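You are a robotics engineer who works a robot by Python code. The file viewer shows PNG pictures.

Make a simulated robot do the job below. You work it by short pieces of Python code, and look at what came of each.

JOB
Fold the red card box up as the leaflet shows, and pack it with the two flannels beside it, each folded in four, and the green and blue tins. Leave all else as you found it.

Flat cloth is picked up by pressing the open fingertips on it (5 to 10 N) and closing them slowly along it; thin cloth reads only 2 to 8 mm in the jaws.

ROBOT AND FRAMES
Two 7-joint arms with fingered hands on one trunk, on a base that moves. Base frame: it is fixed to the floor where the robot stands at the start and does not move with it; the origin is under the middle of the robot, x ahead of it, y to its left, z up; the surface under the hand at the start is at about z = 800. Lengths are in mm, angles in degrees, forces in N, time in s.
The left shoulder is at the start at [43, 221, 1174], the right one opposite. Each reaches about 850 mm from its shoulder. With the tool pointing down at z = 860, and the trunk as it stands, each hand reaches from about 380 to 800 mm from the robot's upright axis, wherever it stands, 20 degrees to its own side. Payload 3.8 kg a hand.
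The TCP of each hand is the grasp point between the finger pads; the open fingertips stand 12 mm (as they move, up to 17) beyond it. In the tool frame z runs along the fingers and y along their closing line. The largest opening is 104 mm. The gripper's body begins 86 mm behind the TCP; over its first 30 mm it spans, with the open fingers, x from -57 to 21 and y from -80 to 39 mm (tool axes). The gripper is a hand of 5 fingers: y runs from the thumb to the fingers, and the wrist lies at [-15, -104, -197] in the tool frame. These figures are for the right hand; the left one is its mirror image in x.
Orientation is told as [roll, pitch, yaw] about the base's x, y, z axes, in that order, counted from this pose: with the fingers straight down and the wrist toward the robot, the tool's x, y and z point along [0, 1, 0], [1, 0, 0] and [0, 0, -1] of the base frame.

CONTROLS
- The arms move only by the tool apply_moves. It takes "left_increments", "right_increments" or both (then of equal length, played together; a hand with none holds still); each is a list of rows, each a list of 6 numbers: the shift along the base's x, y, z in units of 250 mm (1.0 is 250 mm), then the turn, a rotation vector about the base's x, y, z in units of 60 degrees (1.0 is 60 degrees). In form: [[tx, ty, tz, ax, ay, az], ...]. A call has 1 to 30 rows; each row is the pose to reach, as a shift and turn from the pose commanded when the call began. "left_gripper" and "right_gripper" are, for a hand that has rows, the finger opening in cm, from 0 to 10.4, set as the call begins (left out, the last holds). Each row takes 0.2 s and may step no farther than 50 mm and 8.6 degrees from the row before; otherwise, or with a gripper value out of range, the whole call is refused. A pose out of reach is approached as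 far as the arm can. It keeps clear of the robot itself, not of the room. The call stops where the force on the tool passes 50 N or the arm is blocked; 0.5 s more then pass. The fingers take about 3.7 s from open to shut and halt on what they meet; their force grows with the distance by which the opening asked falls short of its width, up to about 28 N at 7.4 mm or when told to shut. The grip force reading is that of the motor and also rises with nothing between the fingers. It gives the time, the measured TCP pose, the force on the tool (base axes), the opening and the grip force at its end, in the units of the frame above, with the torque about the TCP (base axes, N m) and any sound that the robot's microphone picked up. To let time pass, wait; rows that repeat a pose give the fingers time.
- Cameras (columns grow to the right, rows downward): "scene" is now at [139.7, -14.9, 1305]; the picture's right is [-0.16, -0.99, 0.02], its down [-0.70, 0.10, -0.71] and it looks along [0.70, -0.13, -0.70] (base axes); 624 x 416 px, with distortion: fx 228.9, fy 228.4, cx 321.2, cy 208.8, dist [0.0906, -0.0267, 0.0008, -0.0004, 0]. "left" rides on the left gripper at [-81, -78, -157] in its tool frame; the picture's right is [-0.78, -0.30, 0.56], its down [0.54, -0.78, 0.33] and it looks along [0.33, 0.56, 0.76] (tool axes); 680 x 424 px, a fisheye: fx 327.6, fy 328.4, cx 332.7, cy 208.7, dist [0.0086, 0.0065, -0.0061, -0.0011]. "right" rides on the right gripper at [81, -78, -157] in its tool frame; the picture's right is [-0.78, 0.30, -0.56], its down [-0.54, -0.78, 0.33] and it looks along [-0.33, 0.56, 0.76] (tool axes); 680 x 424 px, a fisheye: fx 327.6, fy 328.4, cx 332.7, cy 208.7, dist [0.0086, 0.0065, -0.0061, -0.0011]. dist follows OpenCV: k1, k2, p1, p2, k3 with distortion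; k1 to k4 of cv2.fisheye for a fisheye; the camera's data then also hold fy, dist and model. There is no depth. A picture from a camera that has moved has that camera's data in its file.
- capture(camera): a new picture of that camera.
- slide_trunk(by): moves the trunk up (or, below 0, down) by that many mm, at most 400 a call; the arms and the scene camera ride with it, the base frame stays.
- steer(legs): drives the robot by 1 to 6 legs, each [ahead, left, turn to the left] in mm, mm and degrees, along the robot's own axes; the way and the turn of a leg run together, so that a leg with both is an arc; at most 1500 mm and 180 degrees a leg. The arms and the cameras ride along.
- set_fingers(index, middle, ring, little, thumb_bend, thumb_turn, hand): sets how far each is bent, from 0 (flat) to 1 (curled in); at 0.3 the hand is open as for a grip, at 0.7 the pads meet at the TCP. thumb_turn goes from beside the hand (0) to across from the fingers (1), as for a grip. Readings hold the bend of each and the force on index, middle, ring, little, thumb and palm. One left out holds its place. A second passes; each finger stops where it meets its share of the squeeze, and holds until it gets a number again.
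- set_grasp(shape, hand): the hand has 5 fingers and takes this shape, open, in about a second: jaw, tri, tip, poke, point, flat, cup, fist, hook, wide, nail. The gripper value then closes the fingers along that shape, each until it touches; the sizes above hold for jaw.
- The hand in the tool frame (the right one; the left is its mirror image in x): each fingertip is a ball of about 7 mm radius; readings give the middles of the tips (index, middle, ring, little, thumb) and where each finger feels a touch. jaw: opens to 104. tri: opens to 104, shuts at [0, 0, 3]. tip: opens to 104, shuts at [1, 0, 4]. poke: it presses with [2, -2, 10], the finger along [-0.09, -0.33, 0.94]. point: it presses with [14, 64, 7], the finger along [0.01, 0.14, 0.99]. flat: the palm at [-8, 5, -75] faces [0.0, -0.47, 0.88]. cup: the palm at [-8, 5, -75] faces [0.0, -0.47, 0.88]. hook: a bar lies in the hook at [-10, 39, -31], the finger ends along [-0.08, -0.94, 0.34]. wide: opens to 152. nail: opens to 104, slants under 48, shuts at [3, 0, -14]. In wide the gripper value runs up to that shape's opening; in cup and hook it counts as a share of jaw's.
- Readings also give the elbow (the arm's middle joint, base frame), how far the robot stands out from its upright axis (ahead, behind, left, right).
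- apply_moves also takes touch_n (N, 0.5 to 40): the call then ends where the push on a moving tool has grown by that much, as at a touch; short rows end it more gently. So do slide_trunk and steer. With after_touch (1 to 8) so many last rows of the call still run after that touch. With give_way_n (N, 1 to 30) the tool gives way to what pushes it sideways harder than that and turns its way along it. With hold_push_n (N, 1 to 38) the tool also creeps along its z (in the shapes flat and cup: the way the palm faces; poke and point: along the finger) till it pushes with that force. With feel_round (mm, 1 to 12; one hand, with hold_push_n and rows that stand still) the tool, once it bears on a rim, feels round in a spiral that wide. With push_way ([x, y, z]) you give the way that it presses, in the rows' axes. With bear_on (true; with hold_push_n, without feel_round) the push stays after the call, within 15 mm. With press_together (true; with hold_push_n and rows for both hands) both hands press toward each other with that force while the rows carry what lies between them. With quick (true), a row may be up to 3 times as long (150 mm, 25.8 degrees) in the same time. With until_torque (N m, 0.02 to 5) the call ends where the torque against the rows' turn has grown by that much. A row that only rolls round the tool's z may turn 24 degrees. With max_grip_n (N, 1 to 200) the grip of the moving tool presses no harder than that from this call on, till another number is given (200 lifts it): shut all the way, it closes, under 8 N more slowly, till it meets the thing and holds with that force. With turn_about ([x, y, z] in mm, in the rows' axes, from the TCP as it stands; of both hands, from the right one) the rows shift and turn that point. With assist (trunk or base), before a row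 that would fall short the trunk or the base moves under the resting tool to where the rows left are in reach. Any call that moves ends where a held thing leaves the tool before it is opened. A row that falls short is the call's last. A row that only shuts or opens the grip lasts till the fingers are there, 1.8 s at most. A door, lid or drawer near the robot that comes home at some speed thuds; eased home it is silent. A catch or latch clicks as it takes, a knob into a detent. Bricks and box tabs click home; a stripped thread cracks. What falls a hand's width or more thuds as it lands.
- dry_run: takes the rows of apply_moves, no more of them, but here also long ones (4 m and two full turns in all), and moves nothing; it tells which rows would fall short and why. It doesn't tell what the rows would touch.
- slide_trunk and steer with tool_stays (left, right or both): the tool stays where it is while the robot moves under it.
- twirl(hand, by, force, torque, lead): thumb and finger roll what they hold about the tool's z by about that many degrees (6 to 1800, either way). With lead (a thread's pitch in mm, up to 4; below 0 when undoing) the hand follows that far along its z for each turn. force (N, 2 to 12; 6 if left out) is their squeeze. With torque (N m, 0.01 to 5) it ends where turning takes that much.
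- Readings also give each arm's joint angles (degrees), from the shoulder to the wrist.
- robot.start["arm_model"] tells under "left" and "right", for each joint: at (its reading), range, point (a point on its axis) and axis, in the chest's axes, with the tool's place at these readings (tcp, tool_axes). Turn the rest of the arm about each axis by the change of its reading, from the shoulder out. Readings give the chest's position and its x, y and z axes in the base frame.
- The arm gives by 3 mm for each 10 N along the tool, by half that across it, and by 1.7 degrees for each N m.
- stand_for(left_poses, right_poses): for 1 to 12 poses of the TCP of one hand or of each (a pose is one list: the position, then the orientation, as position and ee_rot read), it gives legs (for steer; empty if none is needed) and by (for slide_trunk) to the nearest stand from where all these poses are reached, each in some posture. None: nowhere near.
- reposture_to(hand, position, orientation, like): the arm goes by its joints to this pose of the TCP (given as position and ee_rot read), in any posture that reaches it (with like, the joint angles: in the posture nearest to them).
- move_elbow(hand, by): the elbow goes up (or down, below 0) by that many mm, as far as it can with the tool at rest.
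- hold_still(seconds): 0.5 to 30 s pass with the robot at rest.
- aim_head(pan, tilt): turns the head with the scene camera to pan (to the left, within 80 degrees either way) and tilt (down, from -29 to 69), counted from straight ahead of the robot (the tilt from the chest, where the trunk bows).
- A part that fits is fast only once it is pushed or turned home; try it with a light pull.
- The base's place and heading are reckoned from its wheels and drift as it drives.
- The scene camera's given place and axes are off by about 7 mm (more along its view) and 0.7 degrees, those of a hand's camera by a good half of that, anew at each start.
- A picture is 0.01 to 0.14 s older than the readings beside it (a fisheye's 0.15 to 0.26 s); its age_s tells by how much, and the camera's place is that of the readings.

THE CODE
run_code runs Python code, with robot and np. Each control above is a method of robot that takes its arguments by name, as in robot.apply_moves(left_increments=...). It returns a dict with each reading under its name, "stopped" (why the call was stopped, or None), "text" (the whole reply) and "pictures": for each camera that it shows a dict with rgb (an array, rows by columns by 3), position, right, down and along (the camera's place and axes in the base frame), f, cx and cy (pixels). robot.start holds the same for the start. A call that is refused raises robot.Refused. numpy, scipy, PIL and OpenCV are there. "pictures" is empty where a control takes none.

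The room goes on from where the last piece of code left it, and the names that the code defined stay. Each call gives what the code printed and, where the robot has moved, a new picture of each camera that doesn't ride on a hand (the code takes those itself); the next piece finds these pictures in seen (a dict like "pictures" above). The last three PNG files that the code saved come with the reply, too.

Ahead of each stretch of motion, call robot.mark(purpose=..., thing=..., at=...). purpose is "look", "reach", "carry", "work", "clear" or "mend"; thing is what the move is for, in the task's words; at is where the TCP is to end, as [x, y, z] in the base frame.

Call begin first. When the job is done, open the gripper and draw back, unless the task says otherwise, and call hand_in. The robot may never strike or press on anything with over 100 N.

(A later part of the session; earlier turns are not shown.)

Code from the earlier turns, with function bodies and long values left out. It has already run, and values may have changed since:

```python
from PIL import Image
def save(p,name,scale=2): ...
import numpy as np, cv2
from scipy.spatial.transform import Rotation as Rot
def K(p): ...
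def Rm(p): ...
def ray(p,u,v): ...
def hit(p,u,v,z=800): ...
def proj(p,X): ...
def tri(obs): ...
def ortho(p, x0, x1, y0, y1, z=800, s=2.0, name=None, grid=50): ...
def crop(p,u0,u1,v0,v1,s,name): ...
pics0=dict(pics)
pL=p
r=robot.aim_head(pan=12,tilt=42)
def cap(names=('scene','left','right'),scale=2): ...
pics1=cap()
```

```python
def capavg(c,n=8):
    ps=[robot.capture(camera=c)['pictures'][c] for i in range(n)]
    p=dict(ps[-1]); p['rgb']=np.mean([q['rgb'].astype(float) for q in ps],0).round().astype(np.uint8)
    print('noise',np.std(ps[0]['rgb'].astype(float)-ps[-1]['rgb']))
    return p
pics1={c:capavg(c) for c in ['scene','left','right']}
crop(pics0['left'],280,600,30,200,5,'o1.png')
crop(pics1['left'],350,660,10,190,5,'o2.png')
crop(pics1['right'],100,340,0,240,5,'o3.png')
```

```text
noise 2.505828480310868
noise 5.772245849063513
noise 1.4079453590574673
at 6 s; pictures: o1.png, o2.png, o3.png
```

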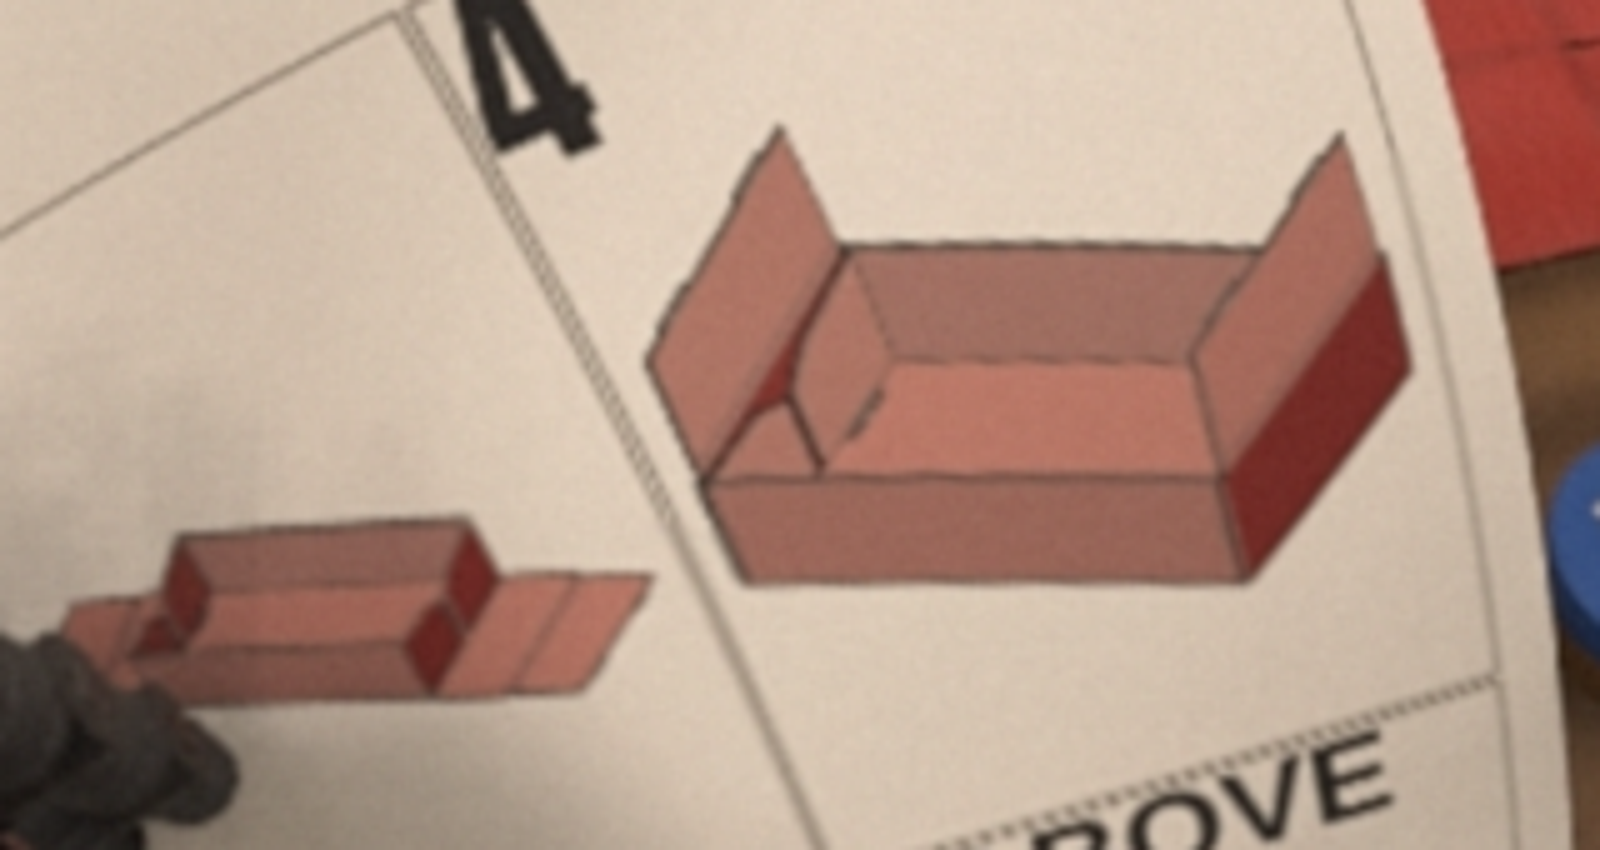

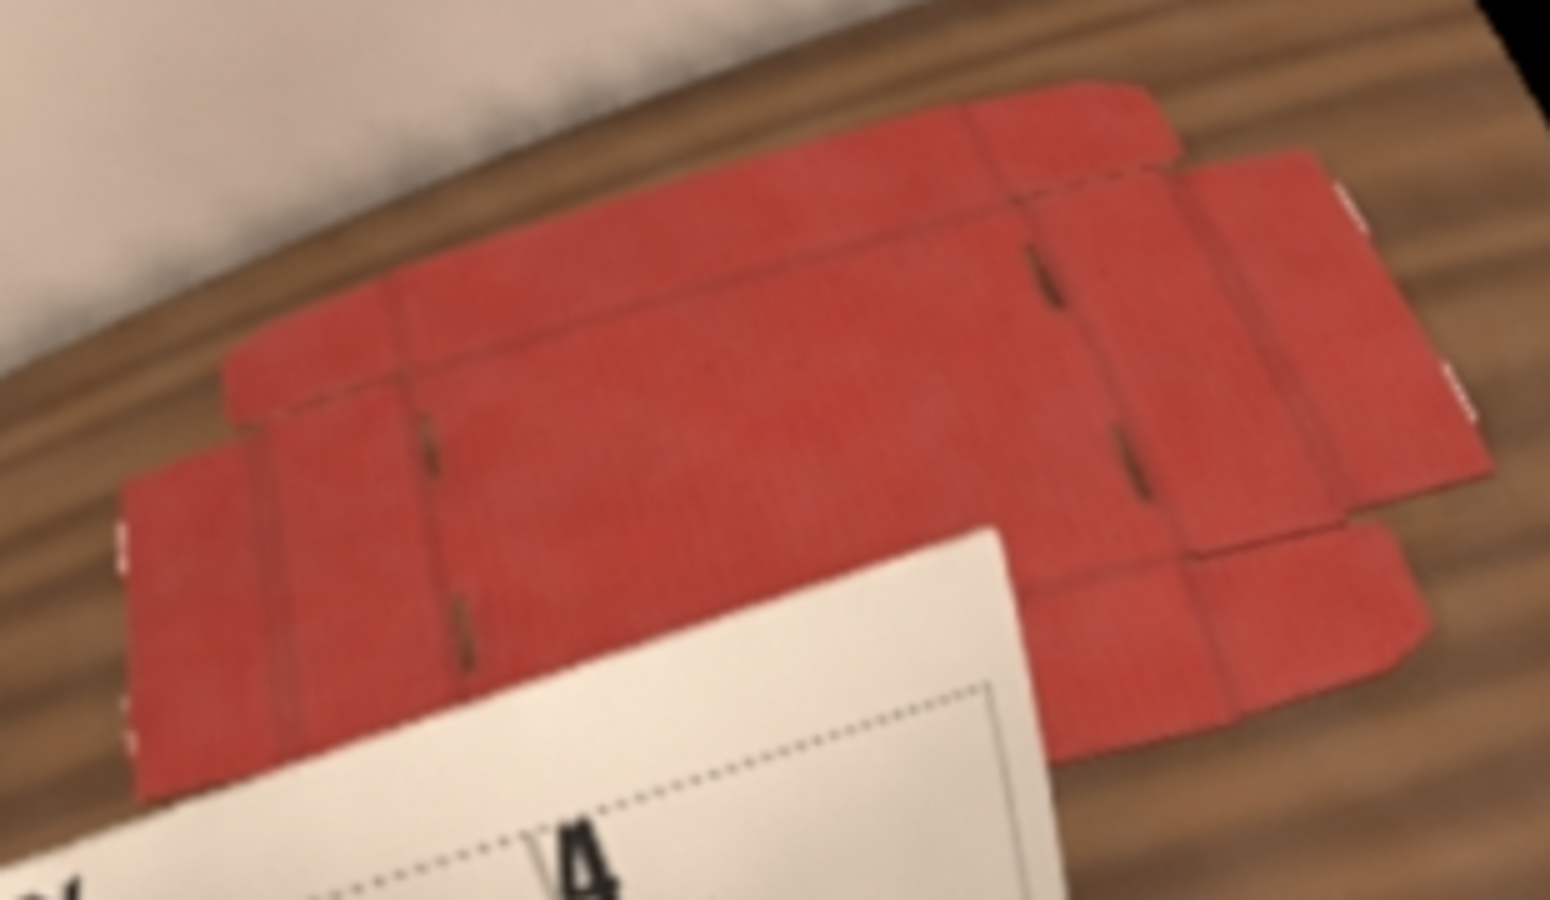

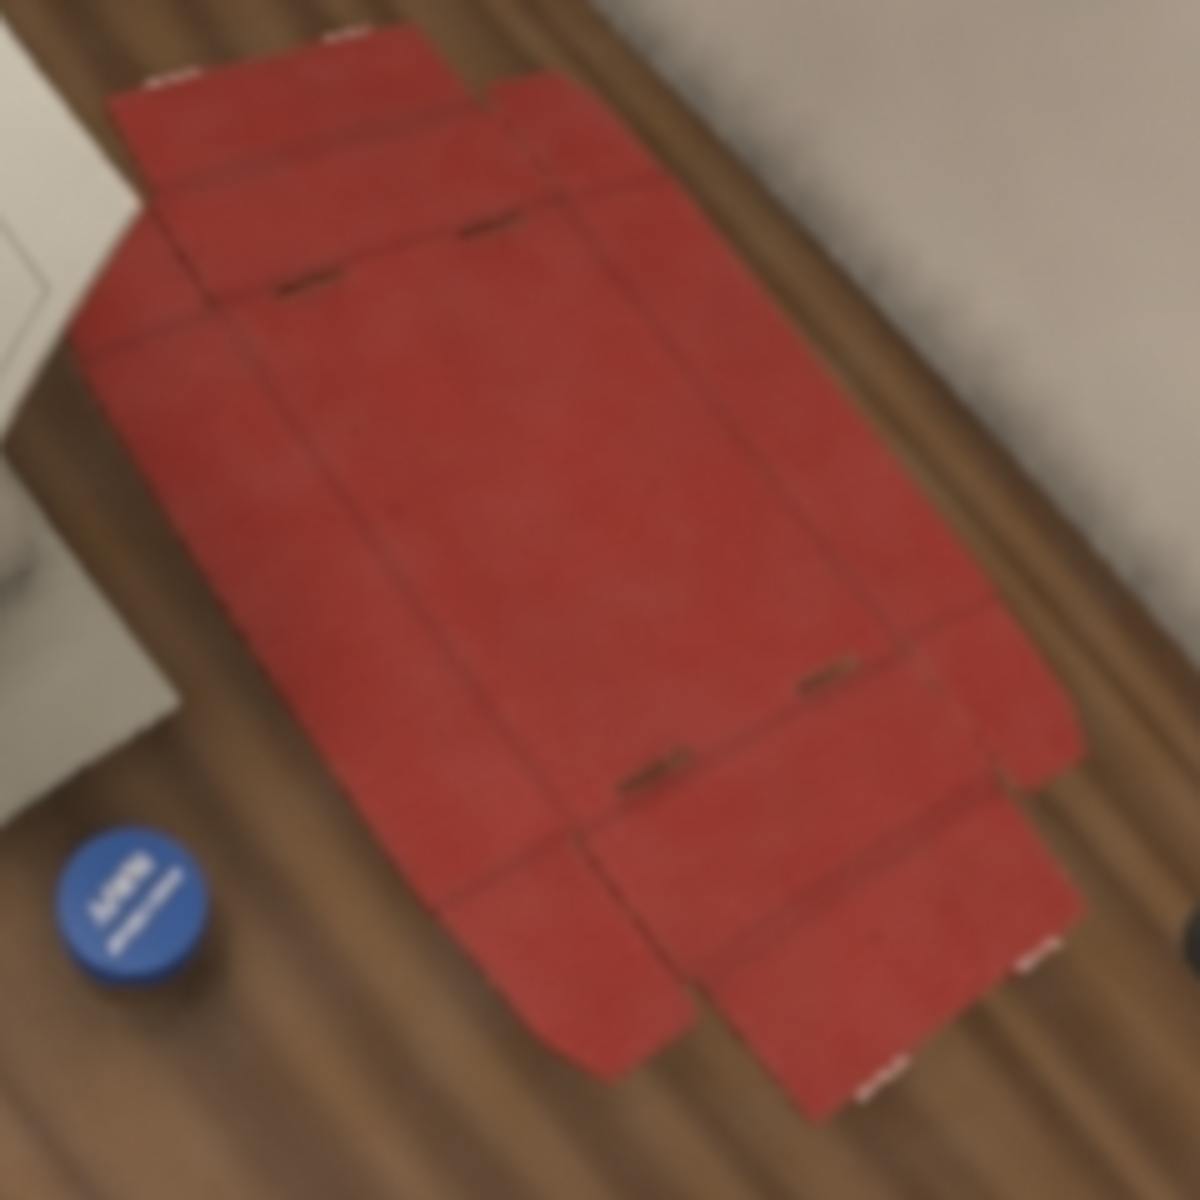

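```python
TH=np.radians(-17.2)
eu=np.array([np.cos(TH),np.sin(TH),0]); ev=np.array([-np.sin(TH),np.cos(TH),0])
def uvz(X): X=np.array(X,float); return np.round([X@eu,X@ev,X[2]],1)
S,L,R=pics1['scene'],pics1['left'],pics1['right']
def T(name,*obs):
    X,res=tri(obs); print(name,np.round(X,1),'uv',uvz(X),res); return X
T('leaf top right',(L,549.5,115.5),(R,128.5,40.5),(S,359,222),(pics0['scene'],274.5,154))
T('leaf top left',(S,245,180),(pics0['scene'],67,131),(pics0['left'],100,175))
T('leaf bot right',(L,570,302),(R,48.5,202),(S,332,312),(pics0['scene'],269.5,288.5),(pics0['right'],18.5,138.5),(pics0['left'],594,285))
T('foot back right',(R,135.5,141),(S,356,267),(pics0['scene'],290,226),(pics0['right'],149,66))
T('blue top',(L,589,206),(R,126,180.3),(S,367,285),(pics0['scene'],307,241.5),(pics0['right'],132.5,106))
def Lc(x,y): return (L,350+x/5-0.4,10+y/5-0.4)
def Rc(x,y): return (R,100+x/5-0.4,y/5-0.4)
T('flap R near',Lc(1495,470),Rc(818,1125))
T('flap R far',Lc(1312,150),Rc(1088,910))
T('floor R near',Lc(1186,553),Rc(570,828))
T('floor R far',Lc(1016,203),Rc(905,645))
T('floor L far',Lc(406,375),Rc(562,197))
T('flap L far',Lc(120,487),Rc(418,22))
T('flap L near',Lc(137,800),Rc(106,98))
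T('wall near R',Lc(1236,718),Rc(438,908))
T('wall far R',Lc(966,104),Rc(996,596))
T('wall far L',Lc(392,272),Rc(676,176))
T('ear near R',Lc(1432,627),Rc(612,1086))
# room
for nm,p,u,v,z in [('left wall floor',S,120,294,0),('left wall floor',S,165,268,0),('left wall floor',pL,215,230,0),('left wall floor',pL,240,215,0),('left leg foot',S,199,304,0),('left leg foot',pL,271,246,0),('right leg foot',pics0['scene'],401,409,0),('tbl FR',pics0['scene'],562,391,800),('tbl BR',pics0['scene'],454,164,800),('tbl FL',pL,214,141,800),('nb tbl',pics0['scene'],560,205,800),('nb tbl',pics0['scene'],623,280,800),('nb tbl',R,455,326,800),('nb tbl',R,410,423,800),('base front',R,50,315,300),('base',R,138,395,300),('base',L,660,335,300),('base',L,528,410,300)]:
    print(nm,uvz(hit(p,u,v,z)),np.round(hit(p,u,v,z)))
crop(pics1['right'],260,450,130,390,5,'o1.png')
```

```text
leaf top right [ 551.6   12.9 1064.8] uv [ 523.1  175.4 1064.8] [array([2.7, 0.1]), array([1.8, 7.6]), array([-1.1, -1.3]), array([-2.9, -2.4])]
leaf top left [ 648.8  391.6 1078.5] uv [ 504.   566.  1078.5] [array([0.5, 0.4]), array([-2.5, -2.2]), array([2.3, 1.1])]
leaf bot right [406.8  60.8 808. ] uv [370.6 178.4 808. ] [array([ 3.4, -0.7]), array([2.2, 4.7]), array([-2.6, -1.2]), array([-4.1, -2.3]), array([0.9, 3.7]), array([ 1.4, -2. ])]
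foot back right [575.8  -1.5 821.1] uv [550.5 168.8 821.1] [array([0.3, 5.8]), array([-0.5, -1.6]), array([-1.4, -2. ]), array([-1.3,  1.9])]
blue top [505.5 -37.  835.8] uv [493.8 114.1 835.8] [array([3.7, 1.9]), array([2.6, 4.4]), array([-2.1, -1.9]), array([-3.3, -2.5]), array([1.8, 4.6])]
flap R near [ 590.7 -274.5  810.4] uv [645.4 -87.5 810.4] [array([0.3, 0.6]), array([ 0.5, -0.5])]
flap R far [ 743.  -337.3  815.8] uv [ 809.5 -102.5  815.8] [array([0.3, 0.7]), array([ 0.6, -0.5])]
floor R near [ 634.4 -138.3  821.1] uv [646.9  55.5 821.1] [array([0.4, 1. ]), array([ 0.8, -0.7])]
floor R far [ 806.8 -211.3  814.8] uv [833.2  36.7 814.8] [array([0.3, 0.5]), array([ 0.4, -0.4])]
floor L far [915.1  47.5 819.3] uv [860.1 316.  819.3] [array([0.3, 0.4]), array([ 0.4, -0.3])]
flap L far [972.  182.5 813.4] uv [874.6 461.8 813.4] [array([-0. , -0.2]), array([-0.1,  0.1])]
flap L near [807.7 245.2 820.1] uv [699.  473.1 820.1] [array([0.1, 0.2]), array([ 0.2, -0.1])]
wall near R [ 580.4 -113.6  811.9] uv [588.1  63.1 811.9] [array([0., 0.]), array([ 0.1, -0. ])]
wall far R [ 860.4 -234.7  820.3] uv [891.3  30.2 820.3] [array([0.4, 0.9]), array([ 0.7, -0.6])]
wall far L [978.8  17.9 815.9] uv [929.8 306.6 815.9] [array([0.2, 0.3]), array([ 0.2, -0.2])]
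ear near R [ 560.7 -200.6  810.7] uv [595.  -25.8 810.7] [array([0.4, 0.9]), array([ 0.6, -0.6])]
left wall floor [ 140.7 1630.1    0. ] [ 616. 1516.    0.]
left wall floor [ 404.4 1561.9    0. ] [ 848. 1372.    0.]
left wall floor [  95.3 1515.7    0. ] [ 539. 1420.    0.]
left wall floor [ 303.3 1537.7    0. ] [ 744. 1379.    0.]
left leg foot [ 333.5 1112.     0. ] [647. 964.   0.]
left leg foot [ 343.2 1104.3    0. ] [654. 953.   0.]
right leg foot [ 318.4 -309.9    0. ] [ 213. -390.    0.]
tbl FR [ 275.6 -374.6  800. ] [ 152. -439.  800.]
tbl BR [ 972.2 -382.5  800. ] [ 816. -653.  800.]
tbl FL [ 287.7 1166.1  800. ] [ 620. 1029.  800.]
nb tbl [ 780.3 -637.   800. ] [ 557. -839.  800.]
nb tbl [ 524.7 -634.   800. ] [ 314. -761.  800.]
nb tbl [ 845.4 -641.8  800. ] [ 618. -863.  800.]
nb tbl [ 547.3 -631.9  800. ] [ 336. -766.  800.]
base front [180.3 150.2 300. ] [217.  90. 300.]
base [ 207.6 -192.8  300. ] [ 141. -246.  300.]
base [ 221.8 -144.1  300. ] [ 169. -203.  300.]
base [107.8 290.6 300. ] [189. 246. 300.]
at 6 s; pictures: o1.png
```

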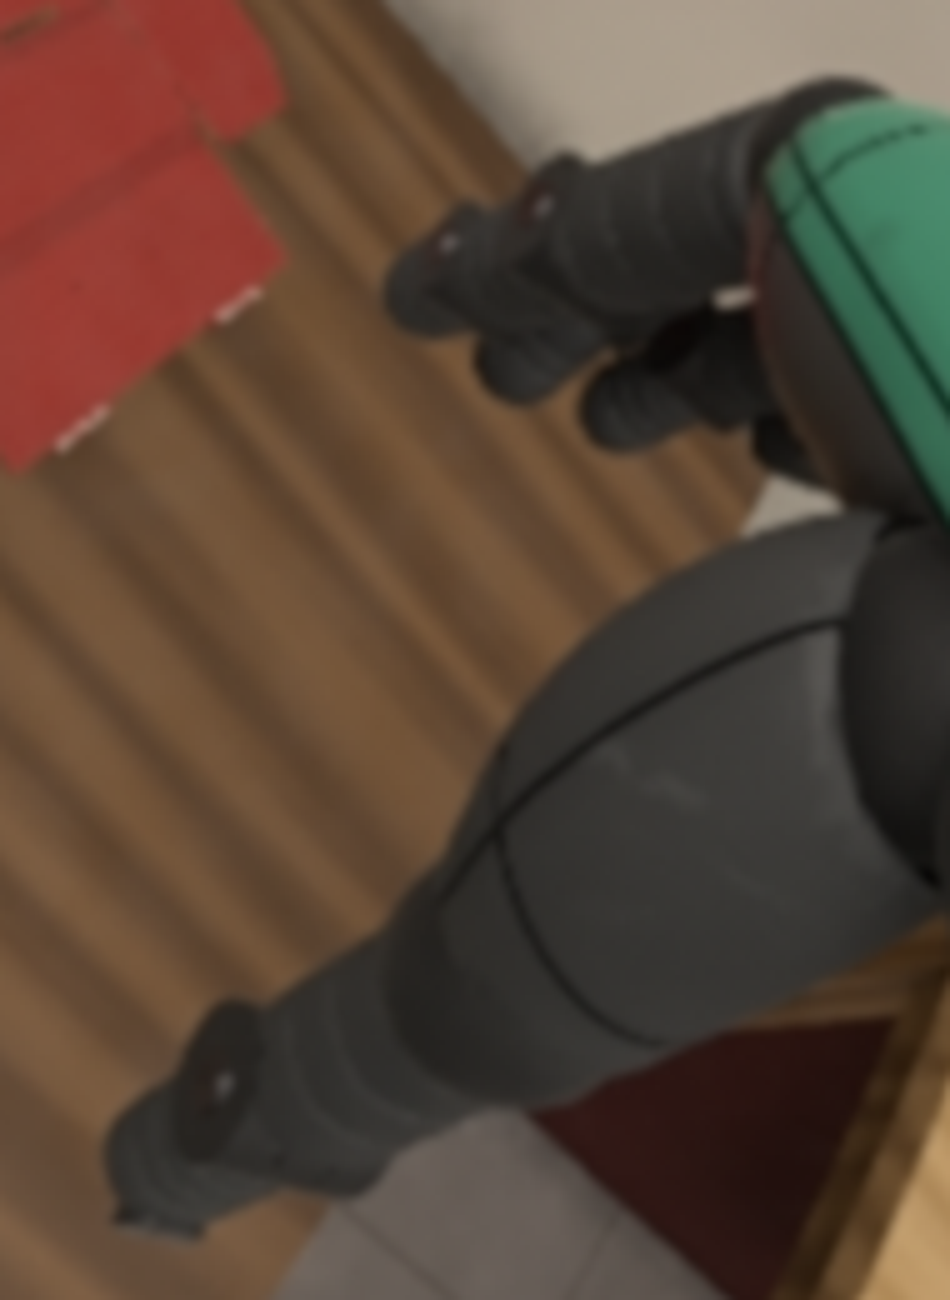

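```python
robot.mark(purpose='look',thing='free end of the table for folding the box',at=[395.8,-240.9,1188.9])
r=robot.aim_head(pan=-48,tilt=56)
pR=capavg('scene'); save(pR,'scene.png')
```

```text
noise 2.509081510704251
at 8 s; pictures: scene, scene.png
```

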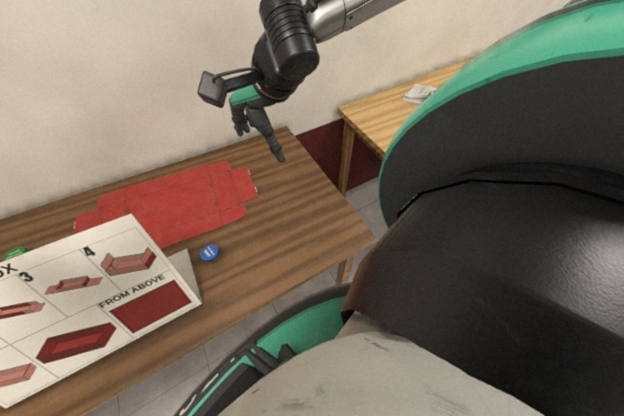

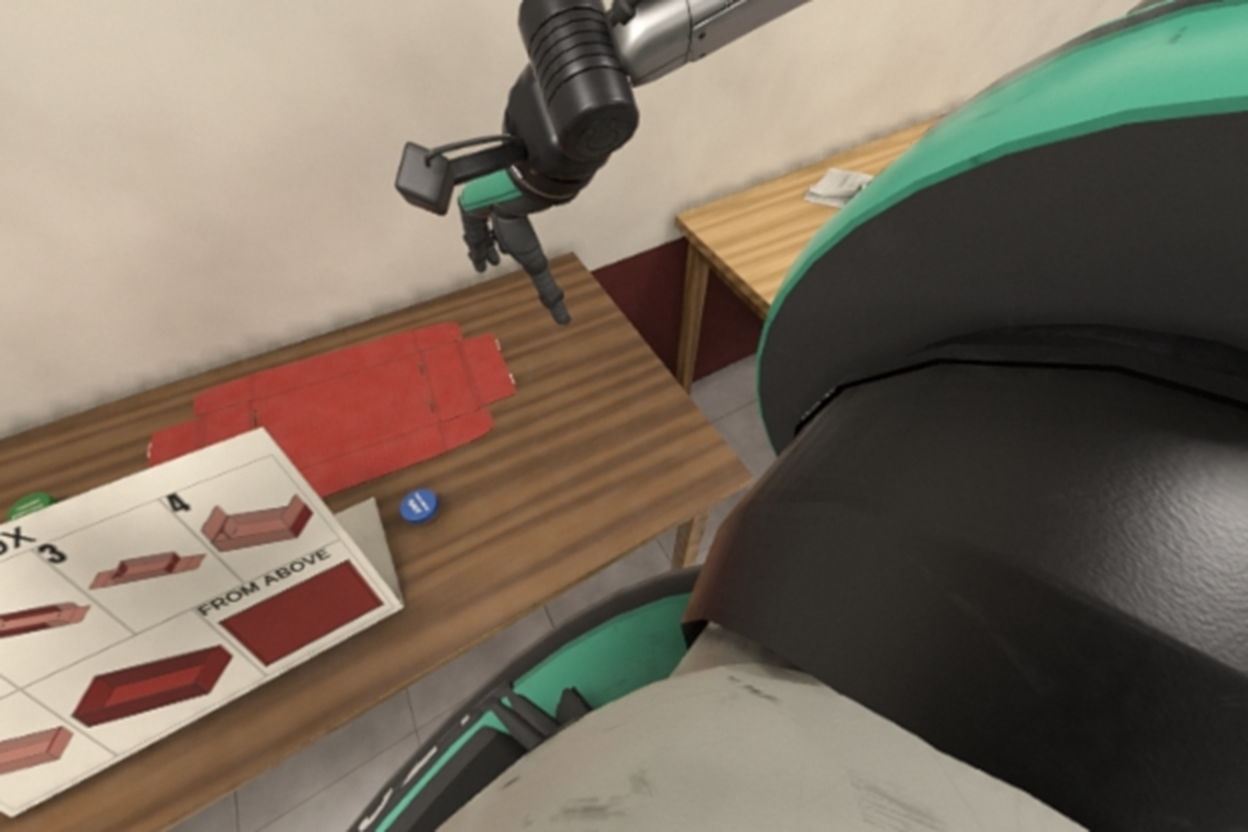

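```python
from scipy.optimize import least_squares
def sample(p,P):
    uv=proj(p,P.reshape(-1,3)).astype(np.float32).reshape(P.shape[0],P.shape[1],2)
    return cv2.remap(np.asarray(p['rgb']).astype(np.float32),uv[...,0],uv[...,1],cv2.INTER_CUBIC),uv
def patch(p,X,e1,e2,h,s=1.0):
    g=np.arange(-h,h+1e-6,s); A,B=np.meshgrid(g,g,indexing='ij')
    return sample(p,X+A[...,None]*e1+B[...,None]*e2)
def match(pref,p,X,e1,e2,h=22,srch=26):
    a,uva=patch(pref,X,e1,e2,h); b,uvb=patch(p,X,e1,e2,h+srch)
    H,W=p['rgb'].shape[:2]
    if uvb[...,0].min()<0 or uvb[...,1].min()<0 or uvb[...,0].max()>W-1 or uvb[...,1].max()>H-1: return None
    a=cv2.GaussianBlur(a,(0,0),1.3); b=cv2.GaussianBlur(b,(0,0),1.3)
    m=cv2.matchTemplate(b,a,cv2.TM_CCOEFF_NORMED); i,j=np.unravel_index(m.argmax(),m.shape)
    if m[i,j]<0.88 or i in(0,m.shape[0]-1) or j in(0,m.shape[1]-1): return None
    d1=0.5*(m[i-1,j]-m[i+1,j])/(m[i-1,j]-2*m[i,j]+m[i+1,j]); d2=0.5*(m[i,j-1]-m[i,j+1])/(m[i,j-1]-2*m[i,j]+m[i,j+1])
    return proj(p,X+(i+d1-srch)*e1+(j+d2-srch)*e2)[0],m[i,j]
views={'S0':('scene',pics0['scene']),'SL':('scene',pL),'S1':('scene',pics1['scene']),'SR':('scene',pR),'L0':('left',pics0['left']),'L1':('left',pics1['left']),'R0':('right',pics0['right']),'R1':('right',pics1['right'])}
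ex,ey,ez=np.eye(3)
feats=[]
def addfeat(ref,X,e1,e2,tag,h=22):
    o={ref:proj(views[ref][1],X)[0]}
    for k,(c,p) in views.items():
        if k==ref: continue
        if (X-p['position'])@p['along']<50: continue
        m=match(views[ref][1],p,X,e1,e2,h)
        if m is not None: o[k]=m[0]
    if len(o)>=3: feats.append(dict(X=X,obs=o,tag=tag))
    return o
for (x,y) in [(818,1125),(1088,910),(418,22),(106,98),(612,1086),(1085,752),(700,995),(1005,785),(655,770),(828,675),(310,283),(492,225),(885,1078),(1040,955),(175,78),(345,33),(560,72),(485,95),(180,700)]:
    _,u,v=Rc(x,y); o=addfeat('R1',hit(R,u,v,808),ex,ey,'blank'); print((x,y),list(o))
o=addfeat('R1',hit(R,126,180.3,835),ex,ey,'tin',h=20); print(list(o))
# leaflet plane
P0=np.array([406.8,60.8,808]); l1=ev.copy(); l2=(523.1-370.6)*eu+(1064.8-808)*ez; l2/=np.linalg.norm(l2); ln=np.cross(l1,l2)
for a in np.arange(30,400,45):
    for b in np.arange(30,290,45):
        X=P0+a*l1+b*l2
        pa,_=patch(views['L1'][1],X,l1,l2,22); g=cv2.GaussianBlur(pa.mean(2),(0,0),1.3)
        gx,gy=np.gradient(g); e=np.linalg.eigvalsh([[np.mean(gx*gx),np.mean(gx*gy)],[np.mean(gx*gy),np.mean(gy*gy)]])
        if e[0]>6 and np.median(pa)>60: addfeat('L1',X,l1,l2,'leaf')
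print(len(feats),[len(f['obs']) for f in feats])
R0=np.array([[0,1,0],[1,0,0],[0,0,-1.]]).T
def RR(rpy): return Rot.from_euler('xyz',rpy,degrees=True).as_matrix()@R0
st=robot.capture(camera='right'); print(st.keys())
for h in ['left','right']:
    p=pics0[h]; s=robot.start
    tips=np.array(s[h+'_position'])+np.array(s[h+'_fingertips'])@RR(s[h+'_ee_rot']).T
    im=cv2.resize(pics1[h]['rgb'],None,fx=5,fy=5,interpolation=cv2.INTER_CUBIC)
    im=np.clip(255*(im/255.)**0.6,0,255).astype(np.uint8)
    for t in tips:
        uv=proj(p,t)[0]; rr=7/np.linalg.norm(t-p['position'])*p['f']; print(h,uv,rr)
        cv2.circle(im,(int(uv[0]*5+2),int(uv[1]*5+2)),int(rr*5),(255,255,0),1)
    Image.fromarray(im[150*5:390*5,240*5:440*5]).save('o_'+h+'.png')
```

```text
(818, 1125) ['R1', 'S0', 'S1', 'SR', 'R0']
(1088, 910) ['R1', 'S0', 'S1', 'SR', 'L1', 'R0']
(418, 22) ['R1']
(106, 98) ['R1', 'L1']
(612, 1086) ['R1', 'S0', 'SL', 'S1', 'SR', 'L1', 'R0']
(1085, 752) ['R1', 'S0', 'S1', 'SR', 'L1', 'R0']
(700, 995) ['R1', 'S0', 'SL', 'S1', 'SR', 'L0', 'L1', 'R0']
(1005, 785) ['R1', 'S0', 'S1', 'SR', 'L1', 'R0']
(655, 770) ['R1', 'S0', 'SL', 'S1', 'SR', 'L1', 'R0']
(828, 675) ['R1', 'S0', 'SL', 'S1', 'SR', 'L1', 'R0']
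(310, 283) ['R1', 'L1']
(492, 225) ['R1', 'S1', 'L1']
(885, 1078) ['R1', 'S0', 'S1', 'SR', 'L1']
(1040, 955) ['R1', 'S0', 'S1', 'SR', 'L1', 'R0']
(175, 78) ['R1', 'L1']
(345, 33) ['R1', 'S1', 'SR', 'L1']
(560, 72) ['R1', 'S1', 'L1']
(485, 95) ['R1', 'S1', 'SR', 'L1']
(180, 700) ['R1', 'S0', 'SL', 'S1', 'SR', 'R0']
['R1', 'S0', 'SL', 'S1', 'SR', 'L0', 'L1', 'R0']
35 [5, 6, 7, 6, 8, 6, 7, 7, 3, 5, 6, 4, 3, 4, 6, 8, 7, 7, 7, 6, 7, 6, 7, 4, 7, 5, 6, 7, 7, 6, 6, 3, 4, 4, 4]
dict_keys(['stopped', 'text', 'taken', 'pictures'])
left [320.25071597 191.17542844] 10.312124954048796
left [301.85509688 203.18774099] 9.987737729027149
left [280.3426258  213.74798804] 9.775276342939092
left [247.33216221 219.70976607] 10.016868176657923
left [372.73455392 365.60975478] 12.821559229626482
right [345.81974661 191.77240605] 10.243681563024754
right [363.42523518 203.63680151] 9.92683817374039
right [384.21509339 215.80180385] 9.74627919390749
right [417.90354055 220.78321229] 9.972279915892695
right [293.95225254 365.01827633] 12.745487698799383
at 8 s; pictures: o_left.png, o_right.png
```

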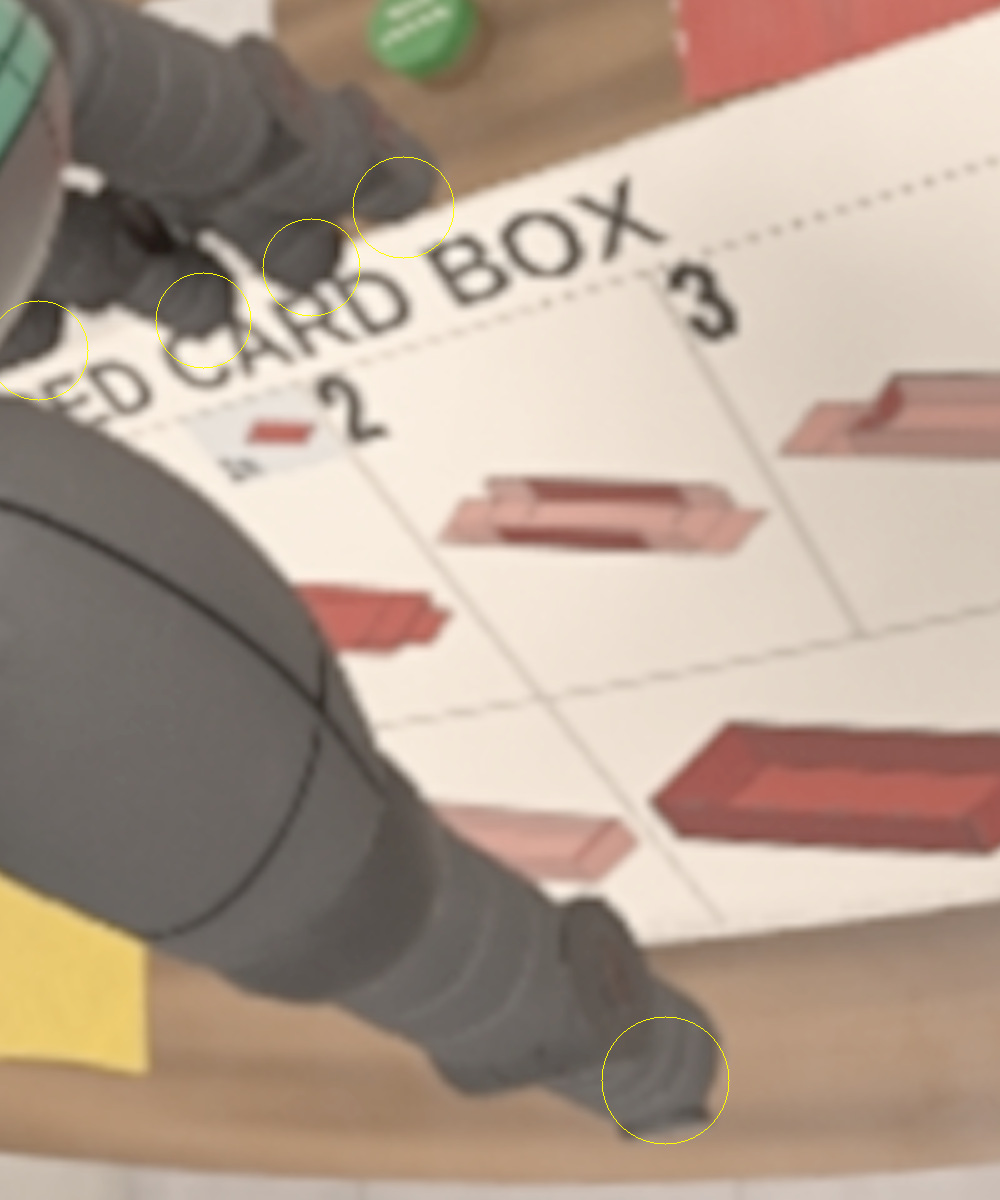

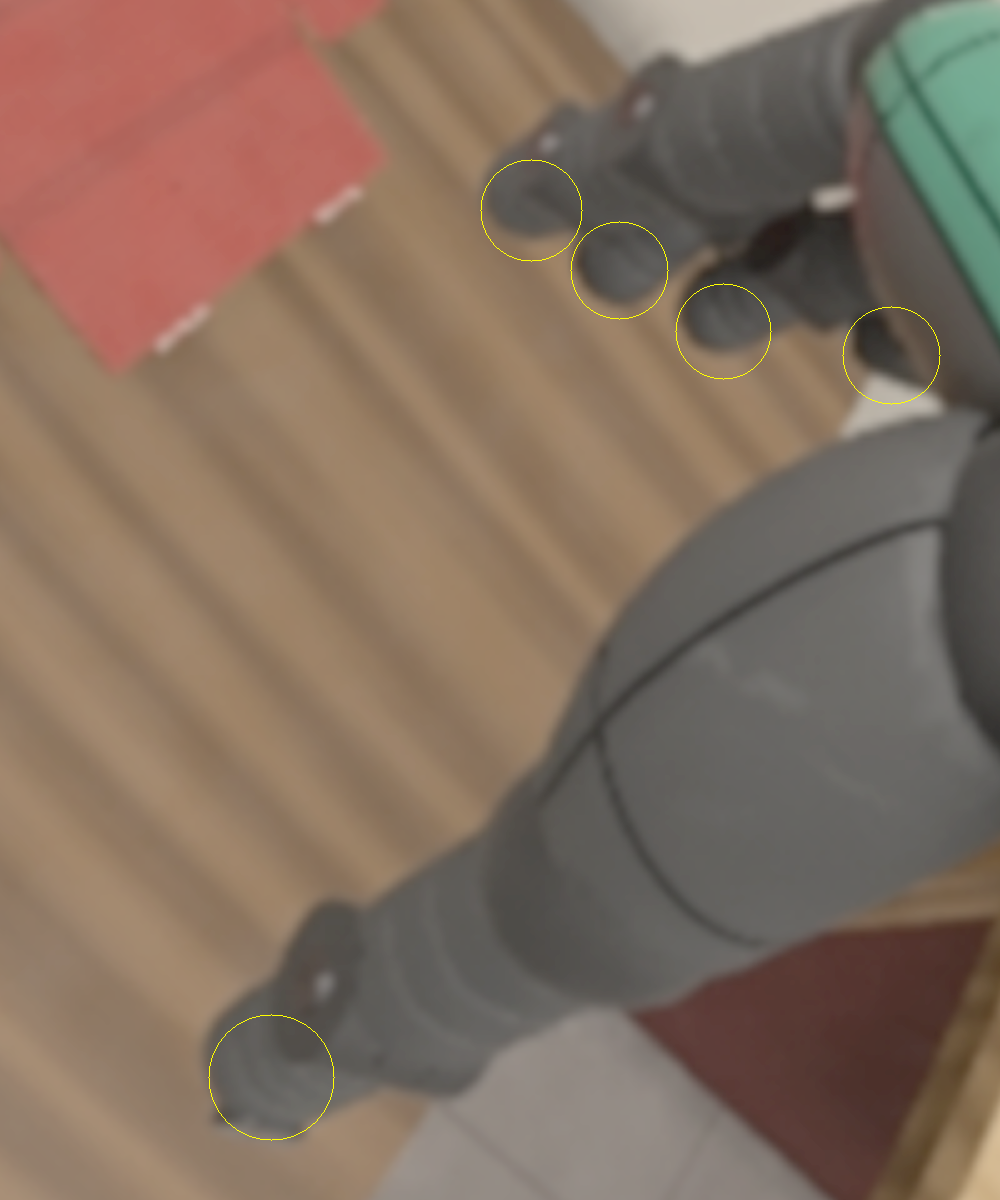

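```python
def adj(p,m):
    # m: rotvec(deg, camera axes), shift (camera axes)
    Rc_=Rm(p).T; U,_,Vt=np.linalg.svd(Rc_); Rc_=U@Vt
    q=dict(p); q['position']=np.array(p['position'])+Rc_@m[3:6]
    Rn=Rc_@Rot.from_rotvec(np.radians(m[:3])).as_matrix()
    q['right'],q['down'],q['along']=Rn[:,0],Rn[:,1],Rn[:,2]; return q
tipobs={'right':{0:(527,190),1:(622,255),2:(727,305),4:(262,1066)},'left':{0:(387,175),1:(297,243),2:(193,293),4:(657,1062)}}
tipX={h:np.array(robot.start[h+'_position'])+np.array(robot.start[h+'_fingertips'])@RR(robot.start[h+'_ee_rot']).T for h in['left','right']}
cams=['scene','left','right']
def BA(views,feats,zprior=None):
    vk=list(views); nv=len(vk); nf=len(feats)
    idx={k:[i for i,f in enumerate(feats) if k in f['obs']] for k in vk}
    ob={k:np.array([feats[i]['obs'][k] for i in idx[k]]) for k in vk}
    bl=[i for i,f in enumerate(feats) if f['tag']=='blank']
    def un(x): return {c:x[6*i:6*i+6] for i,c in enumerate(cams)},x[18:18+6*nv].reshape(nv,6),x[18+6*nv:-1].reshape(nf,3),x[-1]
    def res(x):
        M,V,X,zb=un(x); r=[]
        for i,k in enumerate(vk):
            c,p=views[k]; q=adj(adj(p,M[c]),V[i])
            if len(idx[k]): r.append(((proj(q,X[idx[k]])-ob[k])/0.35).ravel())
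            r.append(V[i]/(np.array([.05]*3+[.7]*3) if c=='scene' else np.array([.15]*3+[1.8]*3)))
        for c in cams: r.append(M[c]/(np.array([.5]*3+[5,5,8]) if c=='scene' else np.array([.3]*3+[3,3,4])))
        for h in tipobs:
            q=adj(pics0[h],M[h])
            for j,(a,b) in tipobs[h].items(): r.append((proj(q,tipX[h][j])[0]-[240+(a-2)/5,150+(b-2)/5])/1.0)
        r.append((X[bl,2]-zb)/1.5)
        if zprior: r.append([(zb-zprior)/1.0])
        return np.concatenate(r)
    x0=np.concatenate([np.zeros(18+6*nv),np.array([f['X'] for f in feats]).ravel(),[805]])
    s=least_squares(res,x0,loss='soft_l1',x_scale='jac',max_nfev=60)
    print('cost',s.cost,'n',len(s.fun),'med',np.median(abs(s.fun)))
    return un(s.x)
MNT,V,Xf,zb=BA(views,feats)
np.set_printoptions(suppress=True,precision=2,linewidth=160)
print(MNT); print(V); print(zb)
for f,X in zip(feats,Xf):
    if f['tag']!='leaf': print(f['tag'],X,uvz(X))
```

```text
cost 42.73993202360003 n 499 med 0.1665765187907021
{'scene': array([-0.05, -0.24, -0.24, -6.42, -3.13, -2.14]), 'left': array([-0.66,  0.42, -0.12,  0.03,  1.14,  2.47]), 'right': array([-0.08,  0.22, -0.6 , -0.76,  2.35,  2.34])}
[[ 0.   -0.   -0.   -0.19  0.04 -0.04]
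 [ 0.   -0.   -0.01 -0.09  0.01  0.14]
 [ 0.02  0.01  0.01  0.16 -0.2  -0.03]
 [-0.03 -0.01 -0.    0.04  0.09 -0.08]
 [ 0.01  0.03 -0.09  1.   -0.46  0.36]
 [-0.04  0.08  0.02  1.43 -1.13  0.24]
 [ 0.03  0.02 -0.01 -0.45 -0.13 -0.67]
 [-0.04  0.03 -0.1   0.13  0.47 -0.5 ]]
803.4720369706181
blank [ 589.46 -280.36  803.71] [646.  -93.5 803.7]
blank [ 747.11 -344.36  803.29] [ 815.5 -108.   803.3]
blank [ 557.94 -206.43  803.28] [594.  -32.2 803.3]
blank [ 820.81 -312.32  803.38] [876.5 -55.6 803.4]
blank [ 608.12 -218.01  803.51] [645.4 -28.4 803.5]
blank [ 777.07 -286.3   803.33] [827.  -43.7 803.3]
blank [ 679.96 -157.01  803.15] [696.   51.1 803.2]
blank [ 769.93 -194.35  803.31] [793.   42.  803.3]
blank [875.6   59.74 803.36] [818.8 316.  803.4]
blank [ 622.2  -296.19  803.93] [682.  -99.  803.9]
blank [ 712.06 -333.12  803.67] [ 778.7 -107.7  803.7]
blank [930.58 198.39 803.95] [830.3 464.7 804. ]
blank [997.04 105.21 803.63] [921.3 395.3 803.6]
blank [949.88 119.84 803.18] [872.  395.4 803.2]
blank [589.01   5.94 803.43] [560.9 179.8 803.4]
tin [504.19 -35.75 834.68] [492.2 114.9 834.7]
at 8 s; pictures: none, as the robot has not moved
```

```python
def fix(c,p): return adj(p,MNT[c])
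def capf(c,n=6):
    ps=[robot.capture(camera=c)['pictures'][c] for i in range(n)]
    p=dict(ps[-1]); p['rgb']=np.mean([q['rgb'].astype(float) for q in ps[1 if n>1 else 0:]],0).round().astype(np.uint8)
    q=fix(c,p); q['raw']=p; q['cam']=c; return q
VW={k:adj(fix(c,p),V[i]) for i,(k,(c,p)) in enumerate(views.items())}
def boxview(p,c,ang,a0,a1,b0,b1,z=803.5,s=3,name=None,grid=20,gam=1):
    # a: along box width (ahead), b: along box length (left). picture: up=+a, left=+b
    ea=np.array([np.cos(np.radians(ang)),np.sin(np.radians(ang)),0]); eb=np.array([-ea[1],ea[0],0])
    A,B=np.meshgrid(np.arange(a1,a0,-1/s),np.arange(b1,b0,-1/s),indexing='ij')
    P=np.array([c[0],c[1],z])+A[...,None]*ea+B[...,None]*eb
    im,_=sample(p,P); im=np.clip(im,0,255)
    if gam!=1: im=255*(im/255)**gam
    im=np.ascontiguousarray(im.astype(np.uint8))
    if grid:
        for a in np.arange(np.ceil(a0/grid)*grid,a1,grid):
            r=int(round((a1-a)*s)); cv2.line(im,(0,r),(10,r),(0,255,255),1); cv2.putText(im,str(int(a)),(12,r+4),0,0.4,(255,255,255),1)
        for b in np.arange(np.ceil(b0/grid)*grid,b1,grid):
            c_=int(round((b1-b)*s)); cv2.line(im,(c_,0),(c_,10),(0,255,255),1); cv2.putText(im,str(int(b)),(c_-12,22),0,0.4,(255,255,255),1)
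    if name: Image.fromarray(im).save(name)
    return im
cb=(np.array([679.96,-157.01])+np.array([769.93,-194.35]))/2
ang=np.degrees(np.arctan2(-333.12+296.19,712.06-622.2)); print(ang)
ebb=np.array([-np.sin(np.radians(ang)),np.cos(np.radians(ang))])
LL=(np.array([875.6,59.74])-cb)@ebb; print(LL)
cb=cb+ebb*LL/2; print(cb)
im=boxview(VW['R1'],cb,ang,-180,180,-310,310,s=2.5,name='o1.png')
im=boxview(VW['R0'],cb,ang,-180,180,-310,-60,s=4,name='o2.png')
im=boxview(VW['L1'],cb,ang,-180,180,-310,310,s=2.5,name='o3.png')
```

```text
-22.341320473734427
275.0158673352228
[777.21 -48.49]
at 8 s; pictures: o1.png, o2.png, o3.png
```

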